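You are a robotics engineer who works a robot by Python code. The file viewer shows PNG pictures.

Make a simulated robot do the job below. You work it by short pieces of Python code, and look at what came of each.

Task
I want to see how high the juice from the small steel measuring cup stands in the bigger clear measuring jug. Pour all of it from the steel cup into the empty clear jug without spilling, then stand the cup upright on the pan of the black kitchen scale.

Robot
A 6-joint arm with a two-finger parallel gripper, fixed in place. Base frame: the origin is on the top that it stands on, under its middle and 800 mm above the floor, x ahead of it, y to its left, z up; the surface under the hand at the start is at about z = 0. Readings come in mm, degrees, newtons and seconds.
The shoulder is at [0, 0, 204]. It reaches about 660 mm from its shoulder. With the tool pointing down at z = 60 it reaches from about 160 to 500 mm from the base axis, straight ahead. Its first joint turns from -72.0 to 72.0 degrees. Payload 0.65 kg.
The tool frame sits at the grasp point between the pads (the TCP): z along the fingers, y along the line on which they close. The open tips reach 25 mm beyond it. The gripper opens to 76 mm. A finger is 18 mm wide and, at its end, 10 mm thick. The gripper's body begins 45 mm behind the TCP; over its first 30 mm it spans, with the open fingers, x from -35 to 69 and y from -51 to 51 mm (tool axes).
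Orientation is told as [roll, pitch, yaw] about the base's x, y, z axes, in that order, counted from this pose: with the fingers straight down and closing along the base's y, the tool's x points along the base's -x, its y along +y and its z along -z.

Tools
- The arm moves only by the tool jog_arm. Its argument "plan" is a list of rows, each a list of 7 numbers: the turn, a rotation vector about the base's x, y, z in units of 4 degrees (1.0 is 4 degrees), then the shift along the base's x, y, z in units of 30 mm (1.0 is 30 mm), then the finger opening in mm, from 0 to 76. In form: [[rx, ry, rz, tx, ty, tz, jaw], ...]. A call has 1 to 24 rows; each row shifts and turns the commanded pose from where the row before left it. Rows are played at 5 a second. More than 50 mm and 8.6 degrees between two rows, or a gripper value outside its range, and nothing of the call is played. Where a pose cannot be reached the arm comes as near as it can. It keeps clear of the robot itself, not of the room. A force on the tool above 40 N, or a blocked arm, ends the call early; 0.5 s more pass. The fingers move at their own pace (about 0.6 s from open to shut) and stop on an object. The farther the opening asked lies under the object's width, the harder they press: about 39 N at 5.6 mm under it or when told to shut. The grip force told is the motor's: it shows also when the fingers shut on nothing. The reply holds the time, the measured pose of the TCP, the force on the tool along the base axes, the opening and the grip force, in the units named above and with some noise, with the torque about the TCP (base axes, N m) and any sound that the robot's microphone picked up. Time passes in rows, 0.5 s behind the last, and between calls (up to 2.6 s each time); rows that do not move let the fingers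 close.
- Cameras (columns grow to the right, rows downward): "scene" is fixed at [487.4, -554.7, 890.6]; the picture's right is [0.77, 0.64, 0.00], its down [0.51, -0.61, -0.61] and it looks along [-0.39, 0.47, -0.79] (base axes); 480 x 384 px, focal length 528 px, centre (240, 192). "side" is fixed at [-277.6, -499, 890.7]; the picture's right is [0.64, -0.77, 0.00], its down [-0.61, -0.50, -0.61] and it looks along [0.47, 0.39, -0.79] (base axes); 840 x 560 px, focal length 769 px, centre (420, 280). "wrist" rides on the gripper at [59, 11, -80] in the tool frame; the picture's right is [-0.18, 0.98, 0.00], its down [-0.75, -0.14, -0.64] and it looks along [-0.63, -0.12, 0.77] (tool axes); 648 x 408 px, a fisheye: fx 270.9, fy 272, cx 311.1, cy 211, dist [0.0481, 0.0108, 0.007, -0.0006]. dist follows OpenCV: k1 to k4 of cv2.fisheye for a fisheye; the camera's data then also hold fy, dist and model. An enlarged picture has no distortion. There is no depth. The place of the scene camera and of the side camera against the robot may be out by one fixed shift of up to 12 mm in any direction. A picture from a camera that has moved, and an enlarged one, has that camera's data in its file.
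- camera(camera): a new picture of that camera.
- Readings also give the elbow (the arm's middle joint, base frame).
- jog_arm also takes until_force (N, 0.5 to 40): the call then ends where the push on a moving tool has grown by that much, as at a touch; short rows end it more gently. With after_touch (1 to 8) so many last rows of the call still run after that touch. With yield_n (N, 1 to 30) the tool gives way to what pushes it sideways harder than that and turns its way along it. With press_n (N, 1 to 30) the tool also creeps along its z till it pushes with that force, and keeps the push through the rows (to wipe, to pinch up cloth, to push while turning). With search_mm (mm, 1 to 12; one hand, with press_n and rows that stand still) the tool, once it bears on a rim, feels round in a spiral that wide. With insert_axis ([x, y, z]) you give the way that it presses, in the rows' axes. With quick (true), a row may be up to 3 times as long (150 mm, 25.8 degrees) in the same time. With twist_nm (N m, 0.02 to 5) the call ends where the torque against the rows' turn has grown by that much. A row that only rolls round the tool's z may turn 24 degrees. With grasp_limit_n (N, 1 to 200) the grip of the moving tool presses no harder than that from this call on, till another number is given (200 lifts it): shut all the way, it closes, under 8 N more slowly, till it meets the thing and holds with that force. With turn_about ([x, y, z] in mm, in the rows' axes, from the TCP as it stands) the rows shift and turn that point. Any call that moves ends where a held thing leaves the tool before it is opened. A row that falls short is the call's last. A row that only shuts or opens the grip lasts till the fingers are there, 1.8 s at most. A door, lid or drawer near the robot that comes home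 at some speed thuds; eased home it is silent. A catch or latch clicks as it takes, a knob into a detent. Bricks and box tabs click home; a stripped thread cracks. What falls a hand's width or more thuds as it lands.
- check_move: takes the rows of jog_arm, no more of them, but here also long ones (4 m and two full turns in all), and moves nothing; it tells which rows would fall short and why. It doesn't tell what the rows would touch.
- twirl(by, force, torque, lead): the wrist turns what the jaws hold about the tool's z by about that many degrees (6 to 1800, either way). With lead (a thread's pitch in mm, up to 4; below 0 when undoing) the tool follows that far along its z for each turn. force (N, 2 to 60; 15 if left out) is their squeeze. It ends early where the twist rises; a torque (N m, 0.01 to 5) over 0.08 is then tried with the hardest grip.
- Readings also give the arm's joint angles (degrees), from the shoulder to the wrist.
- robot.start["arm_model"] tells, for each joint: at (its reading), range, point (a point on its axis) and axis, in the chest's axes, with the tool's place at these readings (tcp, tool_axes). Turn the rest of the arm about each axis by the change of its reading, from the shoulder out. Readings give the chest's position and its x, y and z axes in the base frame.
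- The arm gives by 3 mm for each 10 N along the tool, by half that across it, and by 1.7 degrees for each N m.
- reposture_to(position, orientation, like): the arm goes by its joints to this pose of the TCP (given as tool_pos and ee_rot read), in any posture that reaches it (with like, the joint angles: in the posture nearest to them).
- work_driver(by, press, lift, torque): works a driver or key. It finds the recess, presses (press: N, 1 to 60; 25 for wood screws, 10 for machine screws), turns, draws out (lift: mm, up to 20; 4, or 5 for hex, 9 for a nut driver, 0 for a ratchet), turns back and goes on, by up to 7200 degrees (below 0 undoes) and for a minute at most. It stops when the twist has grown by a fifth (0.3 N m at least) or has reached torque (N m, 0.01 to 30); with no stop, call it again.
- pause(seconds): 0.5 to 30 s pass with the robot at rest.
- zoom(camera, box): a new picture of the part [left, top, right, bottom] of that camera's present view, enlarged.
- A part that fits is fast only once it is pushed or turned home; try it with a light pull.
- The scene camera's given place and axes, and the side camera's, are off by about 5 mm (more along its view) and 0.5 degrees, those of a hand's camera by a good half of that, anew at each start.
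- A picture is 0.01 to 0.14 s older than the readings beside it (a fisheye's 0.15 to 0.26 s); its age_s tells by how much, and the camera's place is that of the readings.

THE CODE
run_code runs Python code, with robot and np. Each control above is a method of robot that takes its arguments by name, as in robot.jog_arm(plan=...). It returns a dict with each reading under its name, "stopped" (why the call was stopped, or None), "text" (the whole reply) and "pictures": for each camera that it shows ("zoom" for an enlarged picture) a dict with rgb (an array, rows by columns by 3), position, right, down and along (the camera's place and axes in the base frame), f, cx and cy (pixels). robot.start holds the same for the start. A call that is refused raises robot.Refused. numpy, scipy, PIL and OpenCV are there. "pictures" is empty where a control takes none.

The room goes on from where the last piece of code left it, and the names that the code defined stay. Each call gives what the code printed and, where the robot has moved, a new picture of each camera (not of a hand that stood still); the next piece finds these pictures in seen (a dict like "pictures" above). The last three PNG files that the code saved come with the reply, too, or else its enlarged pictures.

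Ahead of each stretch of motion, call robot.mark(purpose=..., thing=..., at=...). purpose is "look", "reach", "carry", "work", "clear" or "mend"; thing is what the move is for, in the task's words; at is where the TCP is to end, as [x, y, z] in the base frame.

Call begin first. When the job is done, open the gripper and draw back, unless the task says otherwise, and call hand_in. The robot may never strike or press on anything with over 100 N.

Request:
begin()

```text
The code runs in /workdir/runs/start0.
time_s: 0.0
tool_pos: [208.8, -211.6, 356.1]
ee_rot: [-0.2, 0.0, -0.1]
force: [-0.6, 0.1, -0.3]
wrist_torque: [0.0, 0.0, -0.01]
grip_width: 76.2
finger_force: 0.0
joint angles: [45.3, 11.0, 0.0, 52.5, -0.2, 89.9, -45.2]
elbow: [26.1, -29.1, 398.8]
chest position: [0.1, -0.1, 202.8]
chest axes: [[1.0, 0.0, 0.0], [0.0, 1.0, 0.0], [0.0, 0.0, 1.0]]
at 0 s; pictures: scene, wrist, side
```

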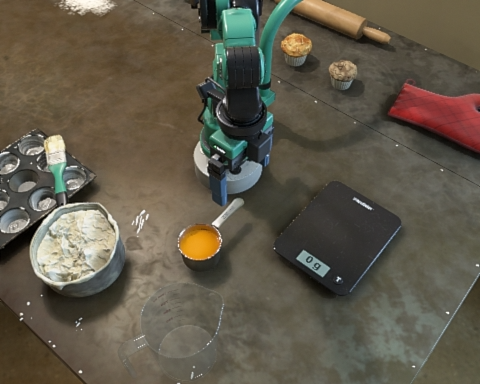

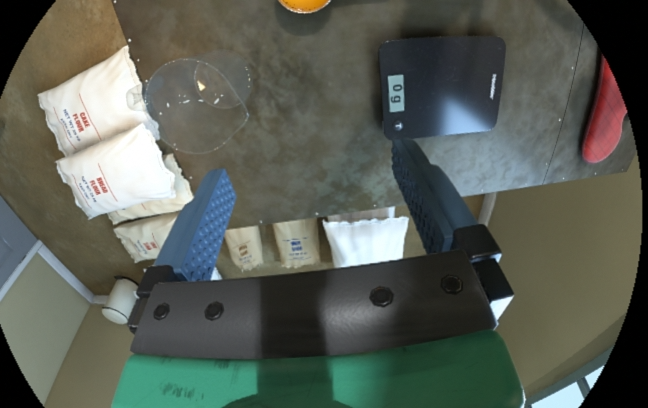

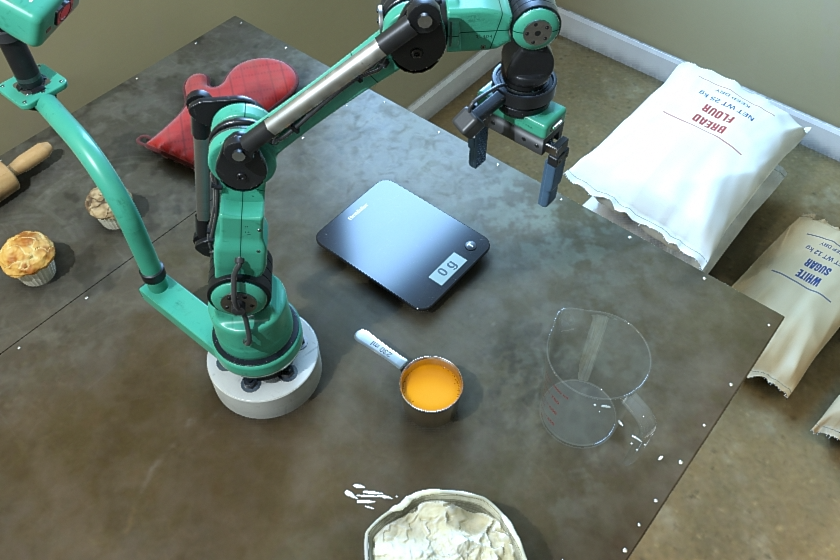

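```python
from PIL import Image
import json
print({k:v for k,v in robot.start.items() if k not in('pictures',)})
for k,p in robot.start['pictures'].items():
    print(k,{a:b for a,b in p.items() if a!='rgb'})
Z={}
def zm(name,cam,box):
    r=robot.zoom(camera=cam,box=box)
    p=r['pictures']['zoom']; Z[name]=p
    Image.fromarray(np.asarray(p['rgb']).astype(np.uint8)).save(name+'.png')
    print(name,p['rgb'].shape,{a:b for a,b in p.items() if a!='rgb'})
    return p
zm('cup_side','side',[340,310,490,440])
zm('cup_scene','scene',[160,185,260,285])
zm('jug_side','side',[510,290,690,470])
```

```text
{'stopped': None, 'text': 'time_s: 0.0\ntool_pos: [208.8, -211.6, 356.1]\nee_rot: [-0.2, 0.0, -0.1]\nforce: [-0.6, 0.1, -0.3]\nwrist_torque: [0.0, 0.0, -0.01]\ngrip_width: 76.2\nfinger_force: 0.0\njoint angles: [45.3, 11.0, 0.0, 52.5, -0.2, 89.9, -45.2]\nelbow: [26.1, -29.1, 398.8]\nchest position: [0.1, -0.1, 202.8]\nchest axes: [[1.0, 0.0, 0.0], [0.0, 1.0, 0.0], [0.0, 0.0, 1.0]]', 'time_s': 0.0, 'tool_pos': [208.8, -211.6, 356.1], 'ee_rot': [-0.2, 0.0, -0.1], 'force': [-0.6, 0.1, -0.3], 'wrist_torque': [0.0, 0.0, -0.01], 'grip_width': 76.2, 'finger_force': 0.0, 'joint angles': [45.3, 11.0, 0.0, 52.5, -0.2, 89.9, -45.2], 'elbow': [26.1, -29.1, 398.8], 'chest position': [0.1, -0.1, 202.8], 'chest axes': [[1.0, 0.0, 0.0], [0.0, 1.0, 0.0], [0.0, 0.0, 1.0]], 'arm_model': {'at': [45.29, 11.05, 0.0, 52.46, -0.15, 89.89, -45.2], 'range': [[-69.0, 69.0], [-52.0, 84.0], [0.0, 0.0], [28.0, 167.0], [-164.0, 164.0], [-115.0, 115.0], [-172.0, 172.0]], 'point': [[0.0, 0.0, -104.0], [0.0, 0.0, 0.0], [8.1, -8.2, 58.9], [27.0, -27.2, 196.3], [138.5, -139.9, 318.2], [208.9, -211.0, 318.2], [208.9, -211.2, 259.2]], 'axis': [[0.0, 0.0, -1.0], [0.0, 0.0, 0.0], [0.0, 0.0, 0.0], [0.0, 0.0, 0.0], [0.7035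, -0.7107, 0.0], [0.7107, 0.7035, -0.0027], [-0.0006, -0.0032, -1.0]], 'slides': [False, False, False, False, False, False, False], 'tcp': [208.8, -211.5, 152.2], 'tool_axes': [[-1.0, 0.0016, 0.0006], [0.0016, 1.0, -0.0032], [-0.0006, -0.0032, -1.0]]}}
scene {'position': array([ 487.4, -554.7,  890.6]), 'right': array([0.7681, 0.6404, 0.    ]), 'down': array([ 0.5088, -0.6103, -0.6072]), 'along': array([-0.3888,  0.4663, -0.7946]), 'f': 527.5, 'cx': 240.0, 'cy': 192.0, 'age_s': 0.063}
wrist {'position': array([ 149.6, -199.6,  436.8]), 'right': array([ 0.1856,  0.9826, -0.0031]), 'down': array([ 0.7528, -0.1401,  0.6432]), 'along': array([ 0.6316, -0.1217, -0.7657]), 'f': 270.9, 'cx': 311.1, 'cy': 211.0, 'fy': 272.0, 'dist': array([ 0.0481,  0.0108,  0.007 , -0.0006]), 'model': 'fisheye', 'age_s': 0.251}
side {'position': array([-277.6, -499. ,  890.7]), 'right': array([ 0.6379, -0.7701,  0.    ]), 'down': array([-0.6086, -0.5041, -0.6128]), 'along': array([ 0.4719,  0.3909, -0.7903]), 'f': 769.3, 'cx': 420.0, 'cy': 280.0, 'age_s': 0.053}
cup_side (560, 840, 3) {'position': array([-277.6, -499. ,  890.7]), 'right': array([ 0.6379, -0.7701,  0.    ]), 'down': array([-0.6086, -0.5041, -0.6128]), 'along': array([ 0.4719,  0.3909, -0.7903]), 'f': 3313.9, 'cx': 441.5, 'cy': -129.2, 'age_s': 0.053}
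cup_scene (384, 480, 3) {'position': array([ 487.4, -554.7,  890.6]), 'right': array([0.7681, 0.6404, 0.    ]), 'down': array([ 0.5088, -0.6103, -0.6072]), 'along': array([-0.3888,  0.4663, -0.7946]), 'f': 2025.7, 'cx': 355.2, 'cy': 26.9, 'age_s': 0.063}
jug_side (560, 840, 3) {'position': array([-277.6, -499. ,  890.7]), 'right': array([ 0.6379, -0.7701,  0.    ]), 'down': array([-0.6086, -0.5041, -0.6128]), 'along': array([ 0.4719,  0.3909, -0.7903]), 'f': 2393.4, 'cx': -140.0, 'cy': -31.1, 'age_s': 0.053}
at 0 s; pictures: cup_side.png, cup_scene.png, jug_side.png
```

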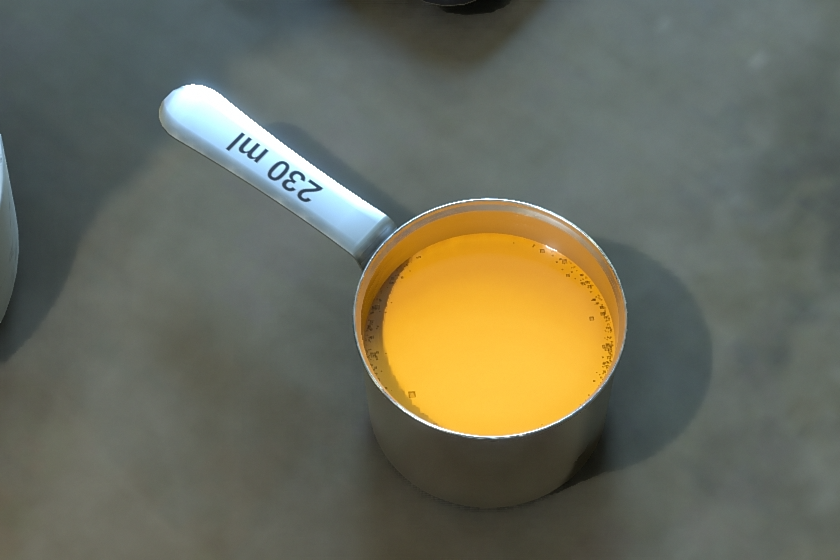

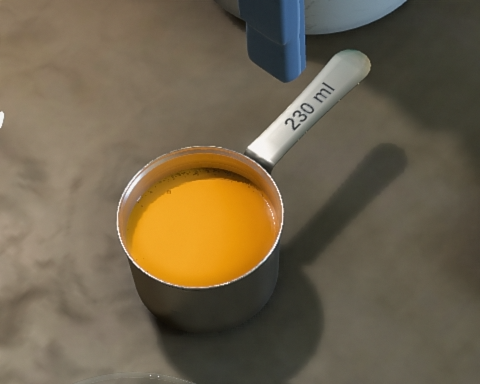

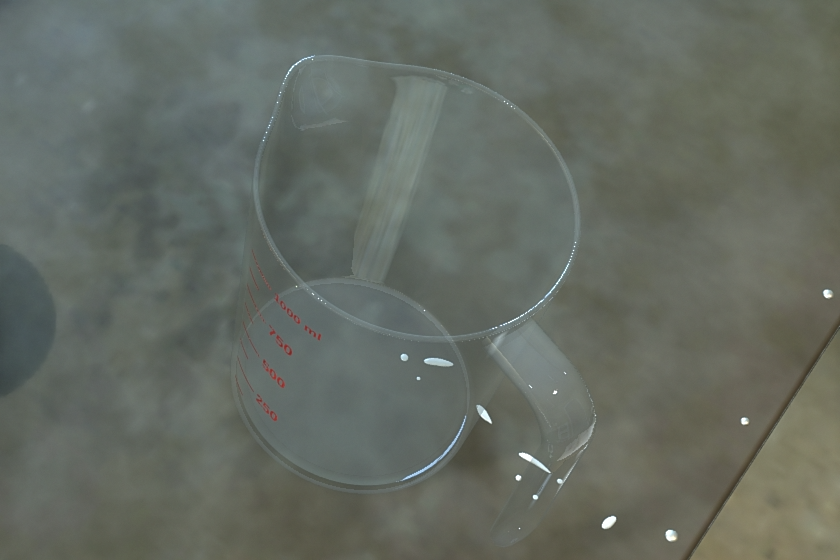

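```python
zm('jug_scene','scene',[110,270,240,384])
zm('scale_scene','scene',[265,170,415,305])
zm('scale_side','side',[305,170,505,320])
```

```text
jug_scene (384, 480, 3) {'position': array([ 487.4, -554.7,  890.6]), 'right': array([0.7681, 0.6404, 0.    ]), 'down': array([ 0.5088, -0.6103, -0.6072]), 'along': array([-0.3888,  0.4663, -0.7946]), 'f': 1776.9, 'cx': 458.9, 'cy': -262.7, 'age_s': 0.063}
scale_scene (384, 480, 3) {'position': array([ 487.4, -554.7,  890.6]), 'right': array([0.7681, 0.6404, 0.    ]), 'down': array([ 0.5088, -0.6103, -0.6072]), 'along': array([-0.3888,  0.4663, -0.7946]), 'f': 1500.5, 'cx': -44.4, 'cy': 62.6, 'age_s': 0.063}
scale_side (560, 840, 3) {'position': array([-277.6, -499. ,  890.7]), 'right': array([ 0.6379, -0.7701,  0.    ]), 'down': array([-0.6086, -0.5041, -0.6128]), 'along': array([ 0.4719,  0.3909, -0.7903]), 'f': 2872.0, 'cx': 476.0, 'cy': 410.7, 'age_s': 0.053}
at 0 s; pictures: jug_scene.png, scale_scene.png, scale_side.png
```

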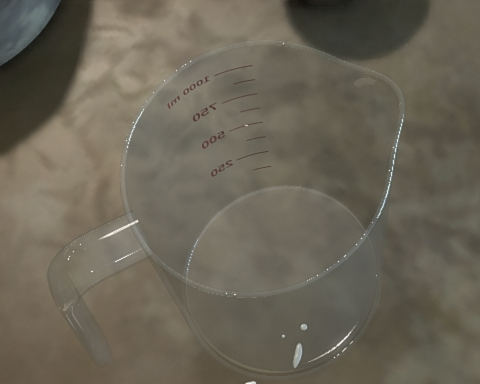

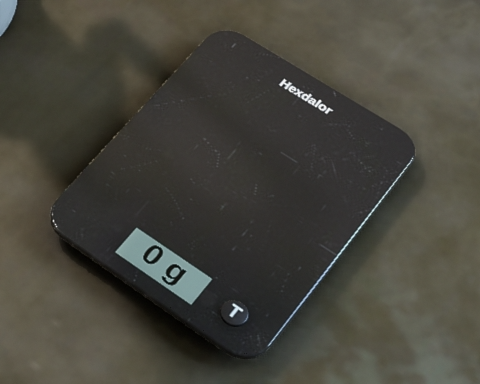

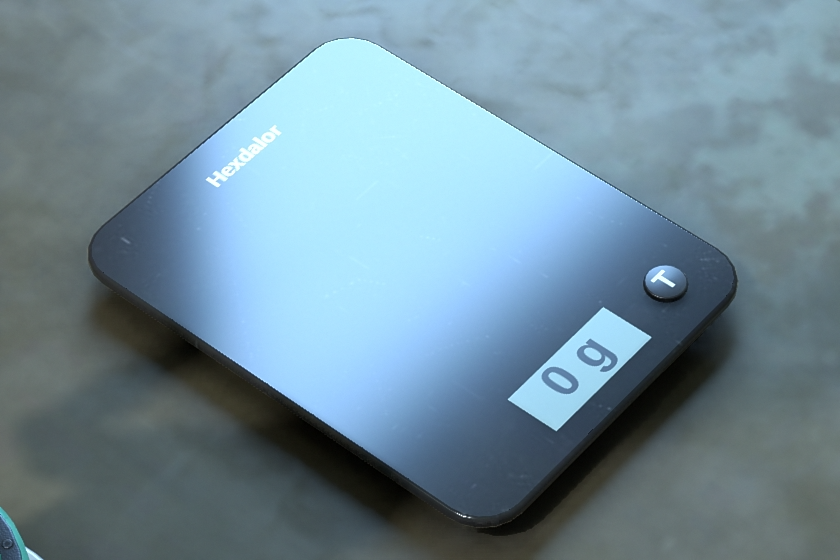

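```python
from scipy.optimize import least_squares
from scipy.spatial.transform import Rotation as Rot
import cv2
def ray(p,u,v):
    if p.get('model')=='fisheye':
        K=np.array([[p['f'],0,p['cx']],[0,p['fy'],p['cy']],[0,0,1]])
        xy=cv2.fisheye.undistortPoints(np.array([[[u,v]]],float),K,np.array(p['dist'],float))[0,0]
        x,y=xy
    else:
        x=(u-p['cx'])/p['f']; y=(v-p['cy'])/p['f']
    d=np.array(p['along'])+x*np.array(p['right'])+y*np.array(p['down'])
    return np.array(p['position'],float),d/np.linalg.norm(d)
def proj(p,P):
    P=np.atleast_2d(P)-np.array(p['position'])
    c=np.stack([P@p['right'],P@p['down'],P@p['along']],1)
    if p.get('model')=='fisheye':
        K=np.array([[p['f'],0,p['cx']],[0,p['fy'],p['cy']],[0,0,1]])
        uv,_=cv2.fisheye.projectPoints(c[None].astype(float),np.zeros(3),np.zeros(3),K,np.array(p['dist'],float))
        return uv[0]
    return np.stack([p['cx']+p['f']*c[:,0]/c[:,2],p['cy']+p['f']*c[:,1]/c[:,2]],1)
def onz(p,u,v,z):
    o,d=ray(p,u,v); return o+d*(z-o[2])/d[2]
def tri(*obs):
    A=np.zeros((3,3));b=np.zeros(3);rs=[]
    for p,u,v in obs:
        o,d=ray(p,u,v);M=np.eye(3)-np.outer(d,d);A+=M;b+=M@o;rs.append((o,M))
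    X=np.linalg.solve(A,b)
    return X.round(1),[round(float(np.linalg.norm(M@(X-o))),1) for o,M in rs]
print('T btn',tri((Z['scale_scene'],236,311),(Z['scale_side'],665,280)))
for a,b in [((136,228),(508,399)),((115,251),(557,430)),((192,304),(652,337)),((212,279),(604,307))]:
    print('disp',tri((Z['scale_scene'],*a),(Z['scale_side'],*b)))
print('H',tri((Z['scale_scene'],283,84),(Z['scale_side'],213,181)))
print('r',tri((Z['scale_scene'],330,111),(Z['scale_side'],277,130)))
print('handle tip',tri((Z['cup_scene'],362,53),(Z['cup_side'],168,95)))
print('handle 0',tri((Z['cup_scene'],308,108),(Z['cup_side'],277,171)))
print('drop',tri((Z['jug_scene'],304,327),(Z['jug_side'],404,357)))
print('drop',tri((Z['jug_scene'],283,336),(Z['jug_side'],418,378)))
print('drop',tri((Z['jug_scene'],297,355),(Z['jug_side'],438,362)))
def fitcirc(P):
    P=np.array(P)
    f=lambda x:np.hypot(P[:,0]-x[0],P[:,1]-x[1])-x[2]
    r=least_squares(f,[P[:,0].mean(),P[:,1].mean(),40]);return r.x.round(1),np.abs(r.fun).max().round(2)
cup_side=[(354,315),(370,262),(420,214),(490,199),(560,215),(610,262),(627,320),(608,380),(560,421),(490,438),(420,421),(372,375)]
cup_scene=[(117,220),(130,180),(165,154),(205,146),(245,155),(272,180),(284,212),(272,250),(240,278),(195,288),(150,277),(126,252)]
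for z in [50,55,60,65,70]:
    print(z,fitcirc([onz(Z['cup_side'],*q,z) for q in cup_side]),fitcirc([onz(Z['cup_scene'],*q,z) for q in cup_scene]))
jug_side=[(254,190),(268,243),(310,293),(380,331),(450,340),(510,325),(560,283),(579,220),(560,155),(510,102),(450,73)]
jug_scene=[(121,170),(135,120),(180,68),(230,44),(285,43),(380,222),(345,260),(290,288),(235,296),(180,280),(138,232)]
for z in [120,130,140,150,160]:
    print(z,fitcirc([onz(Z['jug_side'],*q,z) for q in jug_side]),fitcirc([onz(Z['jug_scene'],*q,z) for q in jug_scene]))
```

```text
T btn (array([332.8, -89.5,  31.5]), [0.2, 0.2])
disp (array([247.6, -79.8,  31.3]), [0.1, 0.1])
disp (array([ 247.5, -103.5,   32. ]), [0.1, 0.1])
disp (array([ 308. , -102.3,   29.5]), [0.2, 0.2])
disp (array([307.7, -78.9,  29.9]), [0.1, 0.1])
H (array([258.6,  83.6,  31.2]), [0.7, 0.7])
r (array([296.6,  83.8,  30.8]), [1.5, 1.5])
handle tip (array([ 97.3, -81.8,  66.1]), [0.4, 0.4])
handle 0 (array([  98.2, -124.7,   65.5]), [0.2, 0.2])
drop (array([ 234.2, -368.8,   11.4]), [2.3, 2.3])
drop (array([ 229.3, -378.6,   11.7]), [2.5, 2.5])
drop (array([ 241. , -381. ,   11.5]), [2.5, 2.5])
50 (array([ 107.6, -198.4,   39.8]), np.float64(0.36)) (array([  92. , -198.7,   40.7]), np.float64(0.51))
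55 (array([ 105.3, -200.2,   39.5]), np.float64(0.35)) (array([  94.4, -200.8,   40.5]), np.float64(0.51))
60 (array([ 103. , -202. ,   39.3]), np.float64(0.35)) (array([  96.7, -202.9,   40.2]), np.float64(0.5))
65 (array([ 100.7, -203.8,   39.1]), np.float64(0.35)) (array([  99.1, -205. ,   40. ]), np.float64(0.5))
70 (array([  98.4, -205.6,   38.8]), np.float64(0.35)) (array([ 101.4, -207.1,   39.7]), np.float64(0.5))
120 (array([ 232.7, -349.8,   61.3]), np.float64(0.36)) (array([ 197.3, -351.3,   62.7]), np.float64(1.03))
130 (array([ 226.1, -351.8,   60.5]), np.float64(0.35)) (array([ 201. , -353.9,   61.9]), np.float64(1.02))
140 (array([ 219.5, -353.7,   59.7]), np.float64(0.35)) (array([ 204.8, -356.5,   61.1]), np.float64(1.0))
150 (array([ 212.9, -355.6,   58.9]), np.float64(0.34)) (array([ 208.6, -359.2,   60.3]), np.float64(0.99))
160 (array([ 206.3, -357.6,   58.1]), np.float64(0.34)) (array([ 212.3, -361.8,   59.5]), np.float64(0.98))
at 0 s; pictures: none, as the robot has not moved
```

```python
zm('hand_side','side',[440,90,600,220])
zm('hand_scene','scene',[185,110,295,215])
zm('w_scale','wrist',[365,20,520,150])
```

```text
hand_side (560, 840, 3) {'position': array([-277.6, -499. ,  890.7]), 'right': array([ 0.6379, -0.7701,  0.    ]), 'down': array([-0.6086, -0.5041, -0.6128]), 'along': array([ 0.4719,  0.3909, -0.7903]), 'f': 3313.9, 'cx': -10.8, 'cy': 818.5, 'age_s': 0.053}
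hand_scene (384, 480, 3) {'position': array([ 487.4, -554.7,  890.6]), 'right': array([0.7681, 0.6404, 0.    ]), 'down': array([ 0.5088, -0.6103, -0.6072]), 'along': array([-0.3888,  0.4663, -0.7946]), 'f': 1929.2, 'cx': 240.0, 'cy': 299.9, 'age_s': 0.063}
w_scale (648, 648, 3) {'position': array([ 149.6, -199.6,  436.8]), 'right': array([ 0.1856,  0.9826, -0.0031]), 'down': array([ 0.7528, -0.1401,  0.6432]), 'along': array([ 0.6316, -0.1217, -0.7657]), 'f': 718.0, 'cx': -146.8, 'cy': 768.3, 'age_s': 0.251}
at 0 s; pictures: hand_side.png, hand_scene.png, w_scale.png
```

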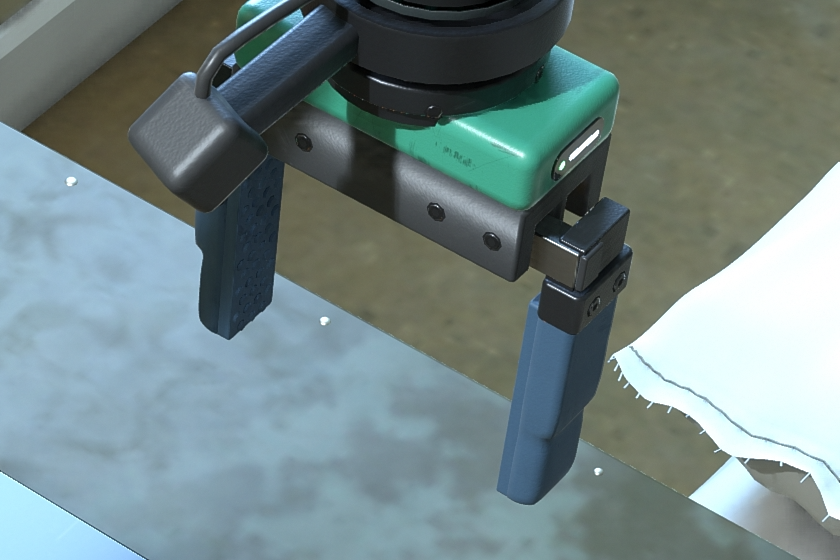

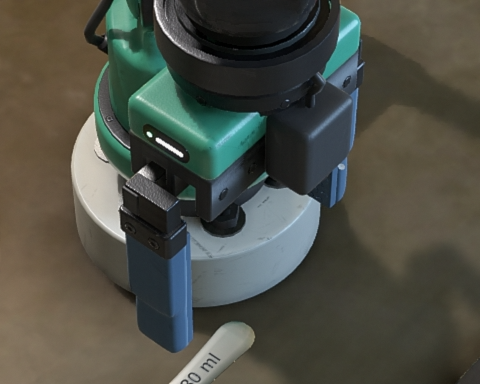

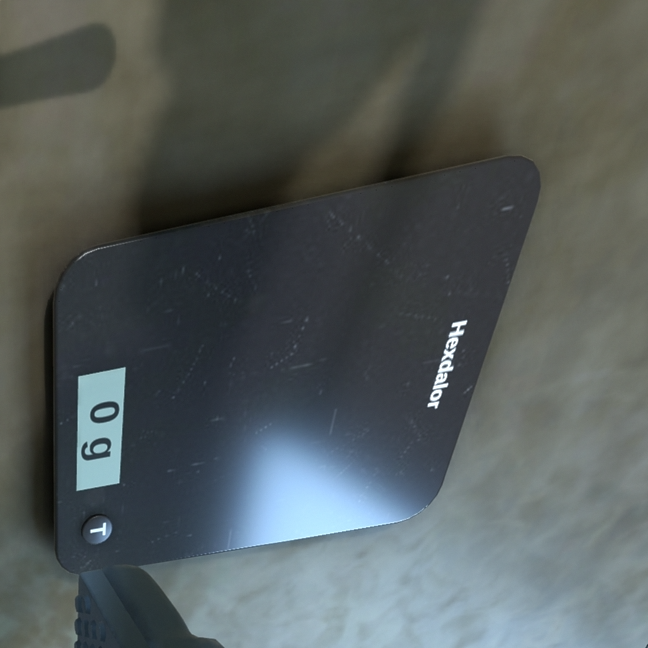

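```python
R0=np.array([[-1,0,0],[0,1,0],[0,0,-1]],float)
def Rtool(rpy): return Rot.from_euler('xyz',rpy,degrees=True).as_matrix()@R0
def rpy_of(R): return Rot.from_matrix(R@R0.T).as_euler('xyz',degrees=True)
P=np.array(robot.start['tool_pos']);R=Rtool(robot.start['ee_rot'])
def overlay(p,pts,name,scale=1,lines=[]):
    im=np.asarray(p['rgb']).astype(np.uint8).copy()
    im=cv2.resize(im,None,fx=scale,fy=scale,interpolation=cv2.INTER_CUBIC)
    if len(pts):
        for u,v in proj(p,np.array(pts)):
            cv2.circle(im,(int(round(u*scale)),int(round(v*scale))),2,(255,0,0),-1)
    for L in lines:
        uv=(proj(p,np.array(L))*scale).round().astype(np.int32)
        cv2.polylines(im,[uv],False,(0,255,0),1)
    Image.fromarray(im).save(name)
pts=[P+R@np.array([sx*9,sy*w,25]) for sx in(-1,1) for sy in(-1,1) for w in(38,48)]
overlay(Z['hand_side'],pts,'o1.png');overlay(Z['hand_scene'],pts,'o2.png',2)
for q in pts: print(q.round(1),proj(Z['hand_side'],q).round(0),proj(Z['hand_scene'],q).round(0))
for a,b,c in [((136,228),(508,399),(126,367)),((115,251),(557,430),(78,376)),((192,304),(652,337),(77,491)),((212,279),(604,307),(120,483)),((236,311),(665,280),(98,528)),((283,84),(213,181),(459,328))]:
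    X,_=tri((Z['scale_scene'],*a),(Z['scale_side'],*b))
    print(X,[onz(Z['w_scale'],*c,z).round(1) for z in (X[2],X[2]-10)])
```

```text
[ 217.7 -249.7  331.2] [[521. 457.]] [[207. 345.]]
[ 217.7 -259.7  331.3] [[556. 477.]] [[189. 363.]]
[ 217.9 -173.7  331. ] [[260. 313.]] [[338. 221.]]
[ 217.9 -163.7  330.9] [[227. 295.]] [[354. 205.]]
[ 199.7 -249.7  331.2] [[477. 501.]] [[169. 320.]]
[ 199.7 -259.7  331.3] [[513. 521.]] [[151. 337.]]
[ 199.9 -173.7  331. ] [[215. 353.]] [[301. 197.]]
[ 199.9 -163.7  330.9] [[181. 335.]] [[317. 182.]]
[247.6 -79.8  31.3] [array([250.9, -80.8,  31.3]), array([253.4, -77.9,  21.3])]
[ 247.5 -103.5   32. ] [array([ 250.4, -104.6,   32. ]), array([ 252.9, -102.2,   22. ])]
[ 308.  -102.3   29.5] [array([ 309.6, -103.8,   29.5]), array([ 313.5, -101.5,   19.5])]
[307.7 -78.9  29.9] [array([309.4, -80.6,  29.9]), array([313.3, -77.6,  19.9])]
[332.8 -89.5  31.5] [array([332.4, -92.2,  31.5]), array([336.9, -89.6,  21.5])]
[258.6  83.6  31.2] [array([263.5,  77.1,  31.2]), array([266.3,  83.9,  21.2])]
at 0 s; pictures: o1.png, o2.png
```

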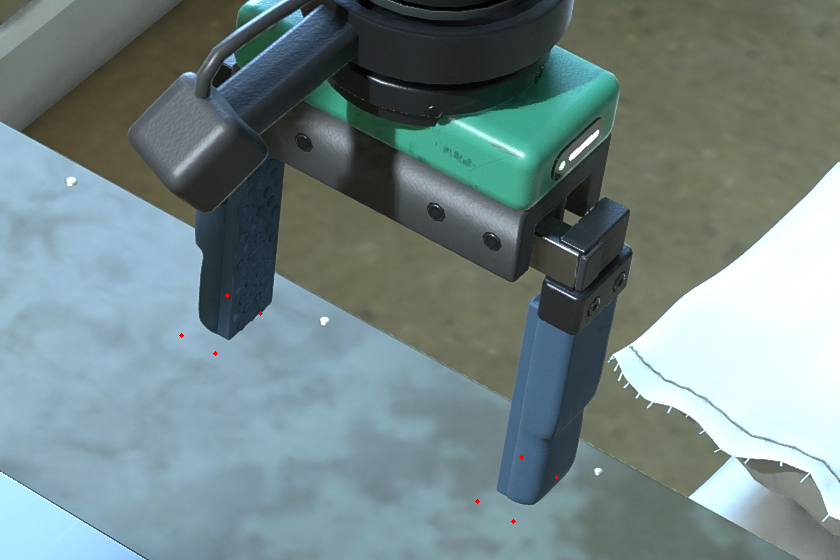

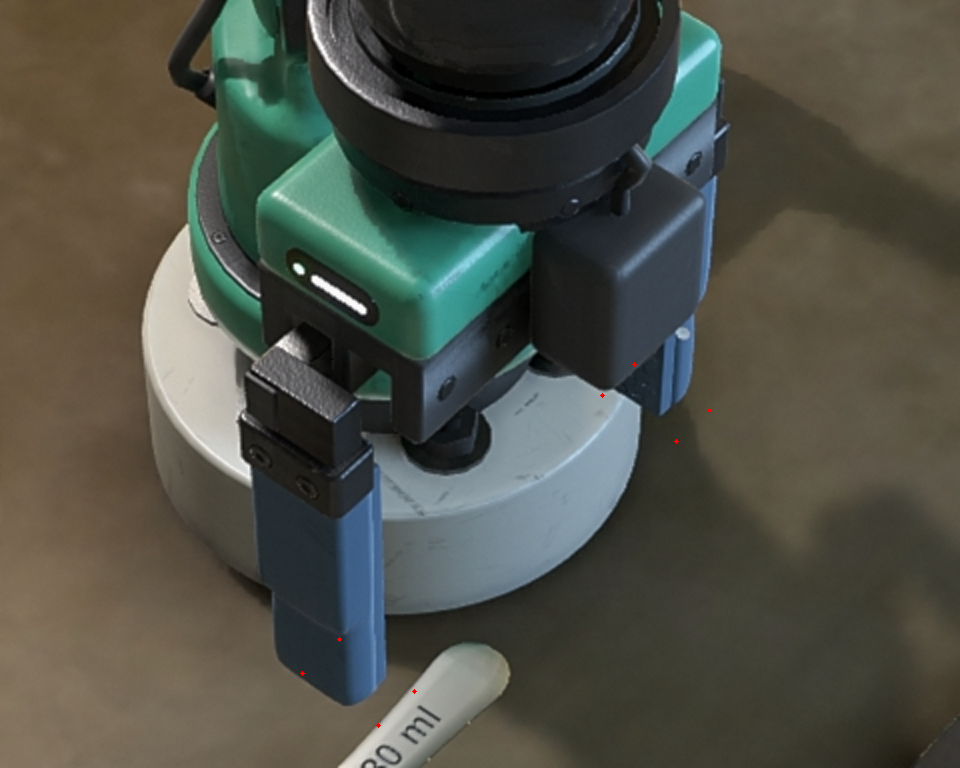

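```python
obs=[('hand_side',[199.7,-249.7,331.2],(498,491)),('hand_side',[199.9,-173.7,331],(229,339)),('hand_side',[217.9,-173.7,331],(272,302)),
('hand_scene',[217.7,-249.7,331.2],(193,339)),('hand_scene',[217.9,-173.7,331],(330,208))]
f=lambda s:np.concatenate([proj(Z[n],np.array(X)+s)[0]-np.array(uv) for n,X,uv in obs])
r=least_squares(f,[0,0,0]);print(r.x,r.fun.round(1))
zm('base_side','side',[190,290,340,430])
zm('w_cup','wrist',[250,0,360,60])
zm('w_jug','wrist',[120,35,275,170])
```

```text
[-1.74649356 -5.02147059  8.53879297] [-3.2 -1.3  0.   1.6  2.4 -2.   0.7 -1.6 -2.9  3.7]
base_side (560, 840, 3) {'position': array([-277.6, -499. ,  890.7]), 'right': array([ 0.6379, -0.7701,  0.    ]), 'down': array([-0.6086, -0.5041, -0.6128]), 'along': array([ 0.4719,  0.3909, -0.7903]), 'f': 3077.2, 'cx': 1040.0, 'cy': -40.0, 'age_s': 0.053}
w_cup (648, 648, 3) {'position': array([ 149.6, -199.6,  436.8]), 'right': array([ 0.1856,  0.9826, -0.0031]), 'down': array([ 0.7528, -0.1401,  0.6432]), 'along': array([ 0.6316, -0.1217, -0.7657]), 'f': 1305.5, 'cx': 360.9, 'cy': 1341.9, 'age_s': 0.251}
w_jug (648, 648, 3) {'position': array([ 149.6, -199.6,  436.8]), 'right': array([ 0.1856,  0.9826, -0.0031]), 'down': array([ 0.7528, -0.1401,  0.6432]), 'along': array([ 0.6316, -0.1217, -0.7657]), 'f': 795.6, 'cx': 755.2, 'cy': 730.9, 'age_s': 0.251}
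at 0 s; pictures: base_side.png, w_cup.png, w_jug.png
```

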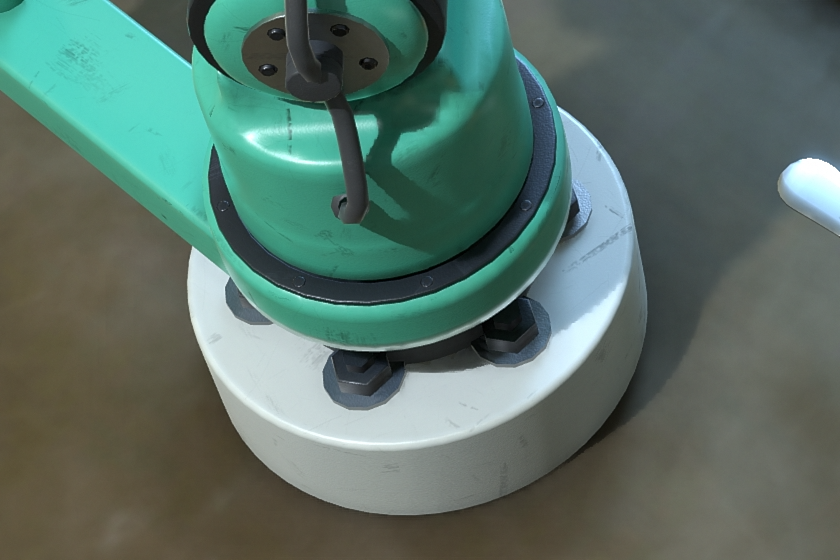

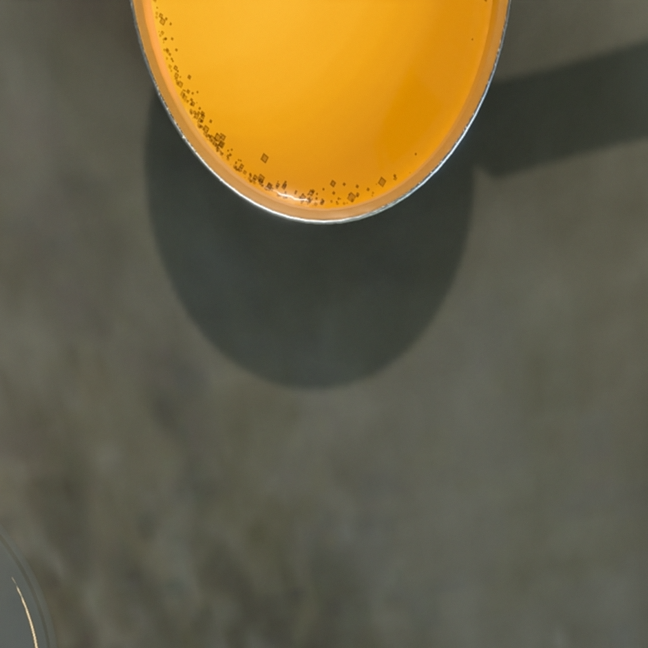

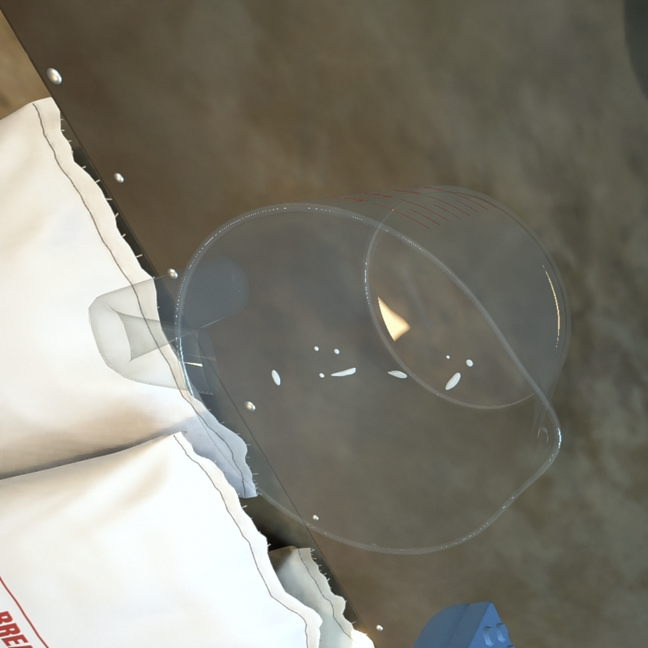

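```python
camof=lambda n:'wrist' if n.startswith('w_') else ('side' if 'side' in n else 'scene')
def corr(p,c):
    q=dict(p);Rr=Rot.from_rotvec(np.radians(c[3:])).as_matrix()
    q['position']=np.array(p['position'])+c[:3]
    for k in('right','down','along'): q[k]=Rr@np.array(p[k])
    return q
tracks=[]
for a,b,c in [((136,228),(508,399),(126,367)),((115,251),(557,430),(78,376)),((192,304),(652,337),(77,491)),((212,279),(604,307),(120,483)),((236,311),(665,280),(98,528)),((283,84),(213,181),(459,328))]:
    tracks.append(([('scale_scene',a),('scale_side',b),('w_scale',c)],None))
for a,b,c in [((304,327),(404,357),(470,363)),((283,336),(418,378),(448,357)),((297,355),(438,362),(453,381))]:
    tracks.append(([('jug_scene',a),('jug_side',b),('w_jug',c)],0.5))
for b,c in [((484,414),(397,374)),((534,463),(343,372)),((518,478),(337,351)),((535,497),(316,348)),((559,481),(321,375)),((745,421),(250,406)),((828,294),(315,517)),((671,536),(173,273))][:5]:
    tracks.append(([('jug_side',b),('w_jug',c)],0.5))
base_b=[(262,462),(300,490),(350,509),(410,516),(470,508),(530,482),(580,444),(615,404)]
base_sc=[(205,306),(240,302),(275,284),(300,262)]
w_rim=[(133,10),(145,62),(170,120),(205,168),(260,208),(325,223),(385,209),(440,168),(480,110),(500,58),(510,10)]
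def unpack(x):
    s=x[:3];C={'scene':x[3:9].copy(),'side':x[9:15].copy(),'wrist':x[15:21].copy()}
    C['scene'][:3]+=s;C['side'][:3]+=s
    return C
def res(x):
    C=unpack(x);cz={n:corr(p,C[camof(n)]) for n,p in Z.items()}
    out=[x[:3]/7,x[3:6]/4,x[6:9]/.35,x[9:12]/4,x[12:15]/.35,x[15:18]/2,x[18:21]/.25]
    def d(n,uv,X):
        o,dd=ray(cz[n],*uv);return np.cross(dd,X-o)
    for n,X,uv in obs: out.append(d(n,uv,np.array(X))/0.9)
    for i,(t,z) in enumerate(tracks):
        X=x[26+3*i:29+3*i]
        for n,uv in t: out.append(d(n,uv,X)/0.5)
        if z is not None: out.append([(X[2]-z)/0.7])
    for n,L in(('base_side',base_b),('hand_scene',base_sc)):
        out.append([(np.hypot(*onz(cz[n],*q,0)[:2])-x[21])/1.0 for q in L])
    for n,L in(('cup_side',cup_side),('cup_scene',cup_scene),('w_cup',w_rim)):
        out.append([(np.hypot(*(onz(cz[n],*q,x[24])[:2]-x[22:24]))-x[25])/0.7 for q in L])
    return np.concatenate(out)
x0=np.concatenate([np.zeros(21),[75,100,-200,58,39.5]]+[tri(*[(Z[n],*uv) for n,uv in t])[0] for t,z in tracks])
r=least_squares(res,x0);C=unpack(r.x)
print(r.cost,len(r.fun),np.abs(r.fun).max(),{k:v.round(2) for k,v in C.items()},r.x[21:26].round(1));print(r.x[26:].reshape(-1,3).round(1))
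cov=np.linalg.inv(r.jac.T@r.jac);print('sd',np.sqrt(np.diag(cov))[21:26].round(2))
cz={n:corr(p,C[camof(n)]) for n,p in Z.items()}
print('handle tip',tri((cz['cup_scene'],362,53),(cz['cup_side'],168,95)))
print('handle 0',tri((cz['cup_scene'],308,108),(cz['cup_side'],277,171)))
jug_w=[(176,325),(185,270),(220,225),(295,204),(360,215),(420,248),(200,410),(260,495),(330,540),(400,553),(460,541)]
for z in [135,140,145,150]:
    print(z,[fitcirc([onz(cz[n],*q,z) for q in L]) for n,L in(('jug_side',jug_side),('jug_scene',jug_scene),('w_jug',jug_w))])
print('bottom',fitcirc([onz(cz['cup_side'],*q,1) for q in [(377,445),(400,475),(440,500),(490,508),(540,498),(575,472)]]))
```

```text
21.83939211765582 202 1.878758825972966 {'scene': array([ -6.12,   8.83, -12.14,  -0.2 ,  -0.38,  -0.23]), 'side': array([-4.93,  4.81,  0.33, -0.23,  0.04, -0.15]), 'wrist': array([-3.  ,  0.61,  0.59,  0.23,  0.12,  0.27])} [  71.   101.4 -199.    52.3   39.7]
[[ 2.499e+02 -7.430e+01  1.860e+01]
 [ 2.496e+02 -9.860e+01  1.970e+01]
 [ 3.100e+02 -9.790e+01  1.830e+01]
 [ 3.099e+02 -7.420e+01  1.830e+01]
 [ 3.345e+02 -8.540e+01  2.010e+01]
 [ 2.616e+02  8.980e+01  1.790e+01]
 [ 2.356e+02 -3.650e+02  4.000e-01]
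 [ 2.307e+02 -3.748e+02  5.000e-01]
 [ 2.423e+02 -3.773e+02  5.000e-01]
 [ 2.337e+02 -4.043e+02  5.000e-01]
 [ 2.276e+02 -4.313e+02  6.000e-01]
 [ 2.178e+02 -4.294e+02  4.000e-01]
 [ 2.146e+02 -4.390e+02  6.000e-01]
 [ 2.269e+02 -4.431e+02  7.000e-01]]
sd [0.9  0.56 0.68 0.84 0.16]
handle tip (array([ 99.1, -74.7,  50.9]), [0.1, 0.1])
handle 0 (array([  99.8, -118. ,   50.6]), [0.2, 0.2])
135 [(array([ 217.4, -352.3,   60.1]), np.float64(0.32)), (array([ 208. , -351.8,   60.2]), np.float64(1.08)), (array([ 213.5, -359.7,   61.1]), np.float64(1.57))]
140 [(array([ 214.1, -353.2,   59.7]), np.float64(0.32)), (array([ 209.8, -353.2,   59.8]), np.float64(1.07)), (array([ 212.4, -357.1,   60.1]), np.float64(1.55))]
145 [(array([ 210.8, -354.2,   59.3]), np.float64(0.32)), (array([ 211.7, -354.5,   59.4]), np.float64(1.06)), (array([ 211.3, -354.4,   59.1]), np.float64(1.52))]
150 [(array([ 207.5, -355.1,   58.9]), np.float64(0.31)), (array([ 213.5, -355.8,   58.9]), np.float64(1.06)), (array([ 210.2, -351.7,   58.1]), np.float64(1.49))]
bottom (array([ 100.8, -198.5,   35.7]), np.float64(0.28))
at 0 s; pictures: none, as the robot has not moved
```

```python
zm('h_side','side',[350,320,425,380])
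zm('h_scene','scene',[200,190,252,236])
cz={n:corr(p,C[camof(n)]) for n,p in Z.items()}
# rectified top views at the handle height
def rect(p,z,x0,x1,y0,y1,s):
    xs=np.arange(x0,x1,1/s);ys=np.arange(y0,y1,1/s)
    X,Y=np.meshgrid(xs,ys,indexing='ij')
    uv=proj(p,np.stack([X.ravel(),Y.ravel(),np.full(X.size,z)],1)).astype(np.float32).reshape(X.shape+(2,))
    im=cv2.remap(np.asarray(p['rgb']).astype(np.uint8),uv[...,0]-.5,uv[...,1]-.5,cv2.INTER_CUBIC)
    for x in range(int(np.ceil(x0/10))*10,int(x1),10):
        cv2.line(im,(0,int((x-x0)*s)),(12,int((x-x0)*s)),(0,255,0),1);cv2.putText(im,str(x),(14,int((x-x0)*s)+4),0,.35,(0,255,0))
        for y in range(int(np.ceil(y0/10))*10,int(y1),10): cv2.circle(im,(int((y-y0)*s),int((x-x0)*s)),1,(255,0,0),-1)
    for y in range(int(np.ceil(y0/20))*20,int(y1),20): cv2.putText(im,str(y),(int((y-y0)*s)-15,12),0,.35,(0,255,0))
    return im
Image.fromarray(np.vstack([rect(cz[n],51.5,55,145,-245,-65,5) for n in('cup_side','cup_scene')])).save('rect.png')
for z in[34,37,40,43]:
    print(z,[np.hypot(*(onz(cz['cup_side'],*q,z)[:2]-[101.4,-199])).round(1) for q in[(430,244),(485,233),(540,242)]],[np.hypot(*(onz(cz['cup_scene'],*q,z)[:2]-[101.4,-199])).round(1) for q in[(170,173),(205,167),(240,176)]])
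for q in[(90,250),(345,38),(737,280),(480,520)]: print(onz(cz['scale_side'],*q,19).round(0))
print('spout',tri((cz['jug_side'],305,58),(cz['jug_scene'],400,92),(cz['w_jug'],561,440)))
```

```text
h_side (560, 840, 3) {'position': array([-277.6, -499. ,  890.7]), 'right': array([ 0.6379, -0.7701,  0.    ]), 'down': array([-0.6086, -0.5041, -0.6128]), 'along': array([ 0.4719,  0.3909, -0.7903]), 'f': 7180.1, 'cx': 723.3, 'cy': -373.3, 'age_s': 0.053}
h_scene (384, 480, 3) {'position': array([ 487.4, -554.7,  890.6]), 'right': array([0.7681, 0.6404, 0.    ]), 'down': array([ 0.5088, -0.6103, -0.6072]), 'along': array([-0.3888,  0.4663, -0.7946]), 'f': 4403.6, 'cx': 356.9, 'cy': 16.7, 'age_s': 0.063}
34 [np.float64(39.0), np.float64(38.7), np.float64(38.8)] [np.float64(40.0), np.float64(39.5), np.float64(38.2)]
37 [np.float64(37.4), np.float64(36.9), np.float64(37.1)] [np.float64(38.1), np.float64(37.5), np.float64(36.6)]
40 [np.float64(35.8), np.float64(35.1), np.float64(35.4)] [np.float64(36.2), np.float64(35.6), np.float64(35.0)]
43 [np.float64(34.2), np.float64(33.2), np.float64(33.7)] [np.float64(34.4), np.float64(33.6), np.float64(33.5)]
[202. 102.  19.]
[357. 102.  19.]
[ 354. -107.   19.]
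[ 199. -102.   19.]
spout (array([ 237.6, -288.7,  144.3]), [0.5, 0.6, 0.5])
at 0 s; pictures: h_side.png, h_scene.png, rect.png
```

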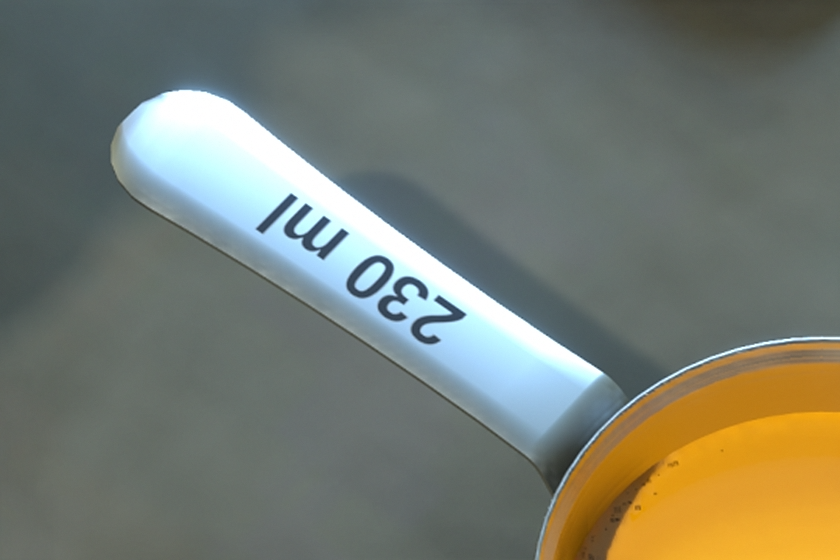

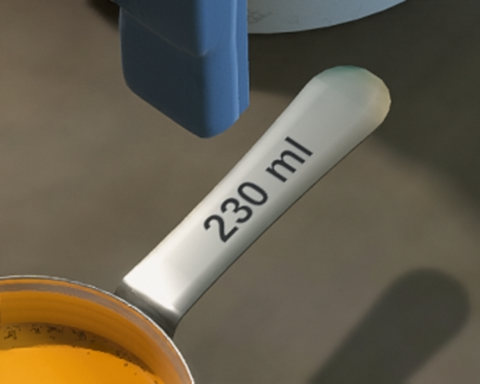

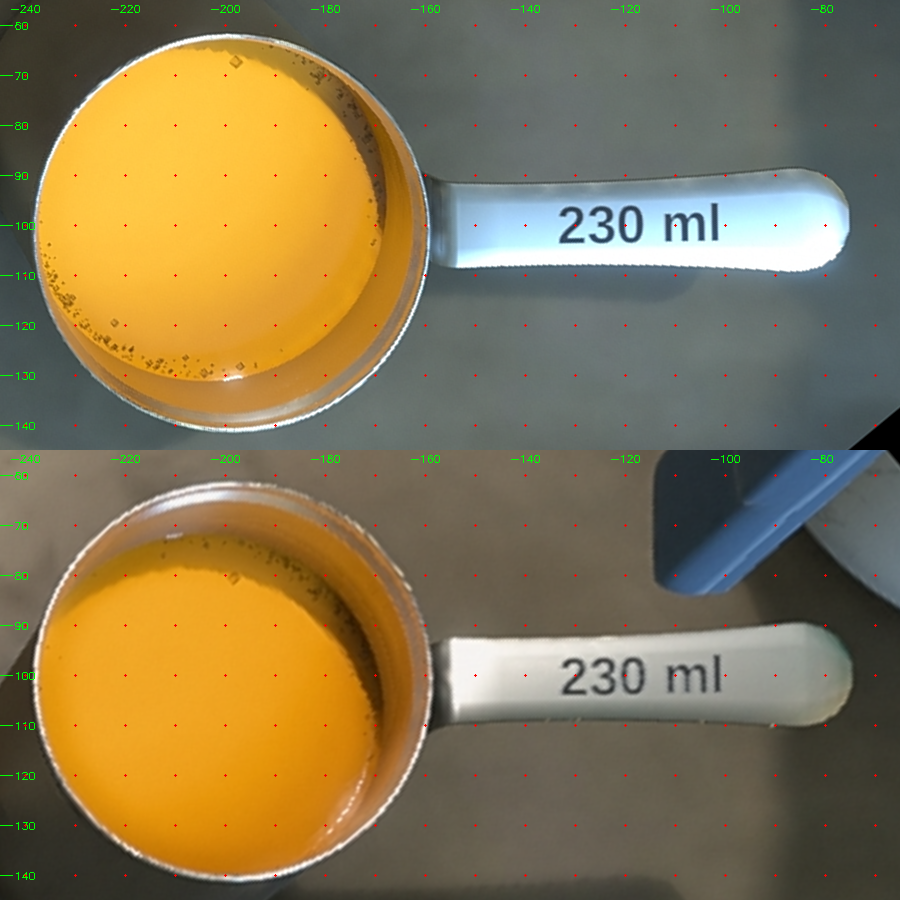

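```python
def Rz(a):return Rot.from_euler('z',a,degrees=True).as_matrix()
def Ry(a):return Rot.from_euler('y',a,degrees=True).as_matrix()
def Rx(a):return Rot.from_euler('x',a,degrees=True).as_matrix()
def fk(q):
    j1,j2,j3,j4,j5,j6=q
    A=Rz(-j1)@Ry(j2);el=np.array([0,0,204.])+A@[0,0,200]
    B=A@Ry(j3-63.51);w=el+B@[258.6,0,121.9]
    T=B@Rx(j4)@Ry(j5-90)@Rz(-j6)@R0
    return w+T@[0,0,166],T,w,el
def ik(P,R,q0):
    def f(q):
        p,T,_,_=fk(q);return np.concatenate([p-P,200*Rot.from_matrix(T@R.T).as_rotvec(),1e-3*(q-q0)])
    r=least_squares(f,q0);return r.x,np.linalg.norm(r.fun[:6])
qs=np.array([45.29,11.05,52.46,-.15,89.89,-45.2]);print(fk(qs)[0],rpy_of(fk(qs)[1]))
CUP=np.array([101.3,-199,0]);AZ0=-89.1;JUG=np.array([211.3,-354.4,144.6]);LIP=np.array([39.5,0,52.3])
def grasp(lean,dist=55,depth=5):
    Rg=Ry(-lean)@R0
    return np.array([-dist,0,49.5])-Rg[:,2]*depth,Rg
def pose_lip(L,az,tilt,g):
    Rc=Rz(az)@Ry(tilt);return L+Rc@(g[0]-LIP),Rc@g[1]
for lean in(0,10,15):
    g=grasp(lean);Pg=CUP+Rz(AZ0)@g[0];Rg=Rz(AZ0)@g[1]
    q,e=ik(Pg,Rg,np.array([55,-10,140,0,25,35.]));print('lean',lean,Pg.round(1),rpy_of(Rg).round(1),q.round(0),round(e,2))
    rv=np.degrees(Rot.from_matrix(Rg@R.T).as_rotvec())/4
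    print(robot.check_move(plan=[[*rv,*((Pg-P)/30),40]])['text'])
    for az in(-30,0,20,40,60,80,100,120):
        d=Rz(az)@[1,0,0];q=np.array([60,30,50,0,70,-60.-az]);o=[]
        for t in range(0,116,5):
            L=JUG+d*8+[0,0,np.interp(t,[0,22,60,115],[70,52,14,8])]
            q,e=ik(*pose_lip(L,az,t,g),q)
            if t in(0,60,115):o.append(q.round(0).astype(int).tolist())
        print('  az',az,o)
```

```text
[ 208.81337028 -211.55567221  356.19293429] [-0.18374781  0.02892604 -0.08990239]
lean 0 [ 100.4 -144.    54.5] [  0.    0.  -89.1] [ 55. -14. 141.  -0.  26.  34.] 0.0
every row is in reach
  az -30 [[66, 16, 76, 0, 62, -36], [53, 76, -1, -29, 130, -33], [48, 96, -1, -104, 155, -94]]
  az 0 [[71, 27, 62, 0, 65, -71], [48, 76, -1, -47, 118, -56], [39, 95, -1, -99, 139, -79]]
  az 20 [[71, 37, 48, 0, 69, -91], [46, 53, 36, -53, 96, -56], [35, 94, -1, -99, 130, -72]]
  az 40 [[71, 50, 28, 0, 75, -111], [44, 39, 57, -61, 79, -59], [32, 61, 55, -92, 121, -42]]
  az 60 [[69, 69, -1, 0, 85, -129], [45, 117, -75, -57, 89, -116], [30, 148, -87, -115, 89, -92]]
  az 80 [[66, 69, -1, 0, 82, -146], [47, 123, -87, -45, 77, -134], [33, 165, -109, -114, 66, -88]]
  az 100 [[63, 70, -1, 0, 80, -163], [52, 127, -95, -26, 67, -155], [42, 180, -126, -118, 40, -74]]
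  az 120 [[59, 70, -1, 0, 79, -179], [59, 9, 95, 5, -11, -184], [58, 13, 130, 1, -104, -180]]
lean 10 [ 100.4 -143.1   54.4] [  0.  -10.  -89.1] [ 49. -23. 148. -18.  21.  57.] 0.0
would fall short: row 1 (row 1: the arm would meet the robot's body; short by 19.0 mm and 5.0 degrees; no clear posture reaches the last pose from here; it does with the tool turned by [0.0, 15.0, -3.0] degrees about the base axes)
  az -30 [[70, 9, 84, 8, 53, -44], [54, 73, -1, -24, 124, -30], [47, 93, -1, -84, 153, -75]]
  az 0 [[75, 24, 66, 11, 61, -80], [50, 73, -1, -40, 114, -56], [38, 92, -1, -87, 136, -71]]
  az 20 [[75, 38, 48, 11, 70, -99], [48, 50, 36, -45, 92, -59], [34, 91, -1, -90, 127, -69]]
  az 40 [[74, 57, 17, 9, 83, -116], [47, 38, 54, -52, 75, -66], [30, 58, 54, -85, 114, -43]]
  az 60 [[71, 69, -1, 8, 89, -132], [47, 110, -70, -47, 93, -119], [29, 144, -87, -105, 90, -97]]
  az 80 [[68, 70, -1, 6, 86, -148], [50, 20, 78, -66, 40, -82], [31, 23, 108, -115, 96, -21]]
  az 100 [[64, 70, -1, 3, 85, -164], [54, 118, -87, -20, 76, -157], [40, 176, -129, -93, 38, -98]]
  az 120 [[59, 70, -1, 0, 84, -179], [59, 12, 87, -10, 5, -170], [58, 2, 134, 2, -87, -181]]
lean 15 [ 100.4 -142.7   54.3] [ -0.  -15.  -89.1] [ 45. -27. 152. -31.  21.  72.] 0.0
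would fall short: row 1 (row 1: the arm would meet the robot's body; short by 31.0 mm and 9.0 degrees; no clear posture reaches the last pose from here; it does with the tool turned by [0.0, 14.0, -4.0] degrees about the base axes)
  az -30 [[71, 6, 88, 13, 49, -49], [54, 72, -1, -21, 121, -30], [46, 91, -1, -74, 151, -67]]
  az 0 [[77, 23, 68, 17, 60, -85], [51, 65, 9, -35, 108, -53], [38, 90, -1, -82, 134, -68]]
  az 20 [[78, 38, 48, 16, 71, -103], [49, 48, 36, -41, 89, -61], [34, 89, -1, -85, 125, -67]]
  az 40 [[76, 63, 8, 13, 88, -117], [48, 37, 52, -48, 73, -70], [30, 57, 53, -82, 111, -44]]
  az 60 [[73, 70, -1, 11, 90, -133], [49, 28, 64, -53, 57, -80], [28, 37, 85, -94, 100, -33]]
  az 80 [[69, 70, -1, 8, 89, -149], [51, 112, -76, -32, 86, -138], [30, 158, -111, -94, 68, -104]]
  az 100 [[64, 71, -1, 4, 88, -164], [54, 16, 80, -50, 23, -114], [40, 4, 127, -140, 83, -14]]
  az 120 [[59, 71, -1, 0, 87, -179], [59, 115, -84, -1, 77, -179], [58, 180, -137, -9, 11, -172]]
at 0 s; pictures: scene, wrist, side
```

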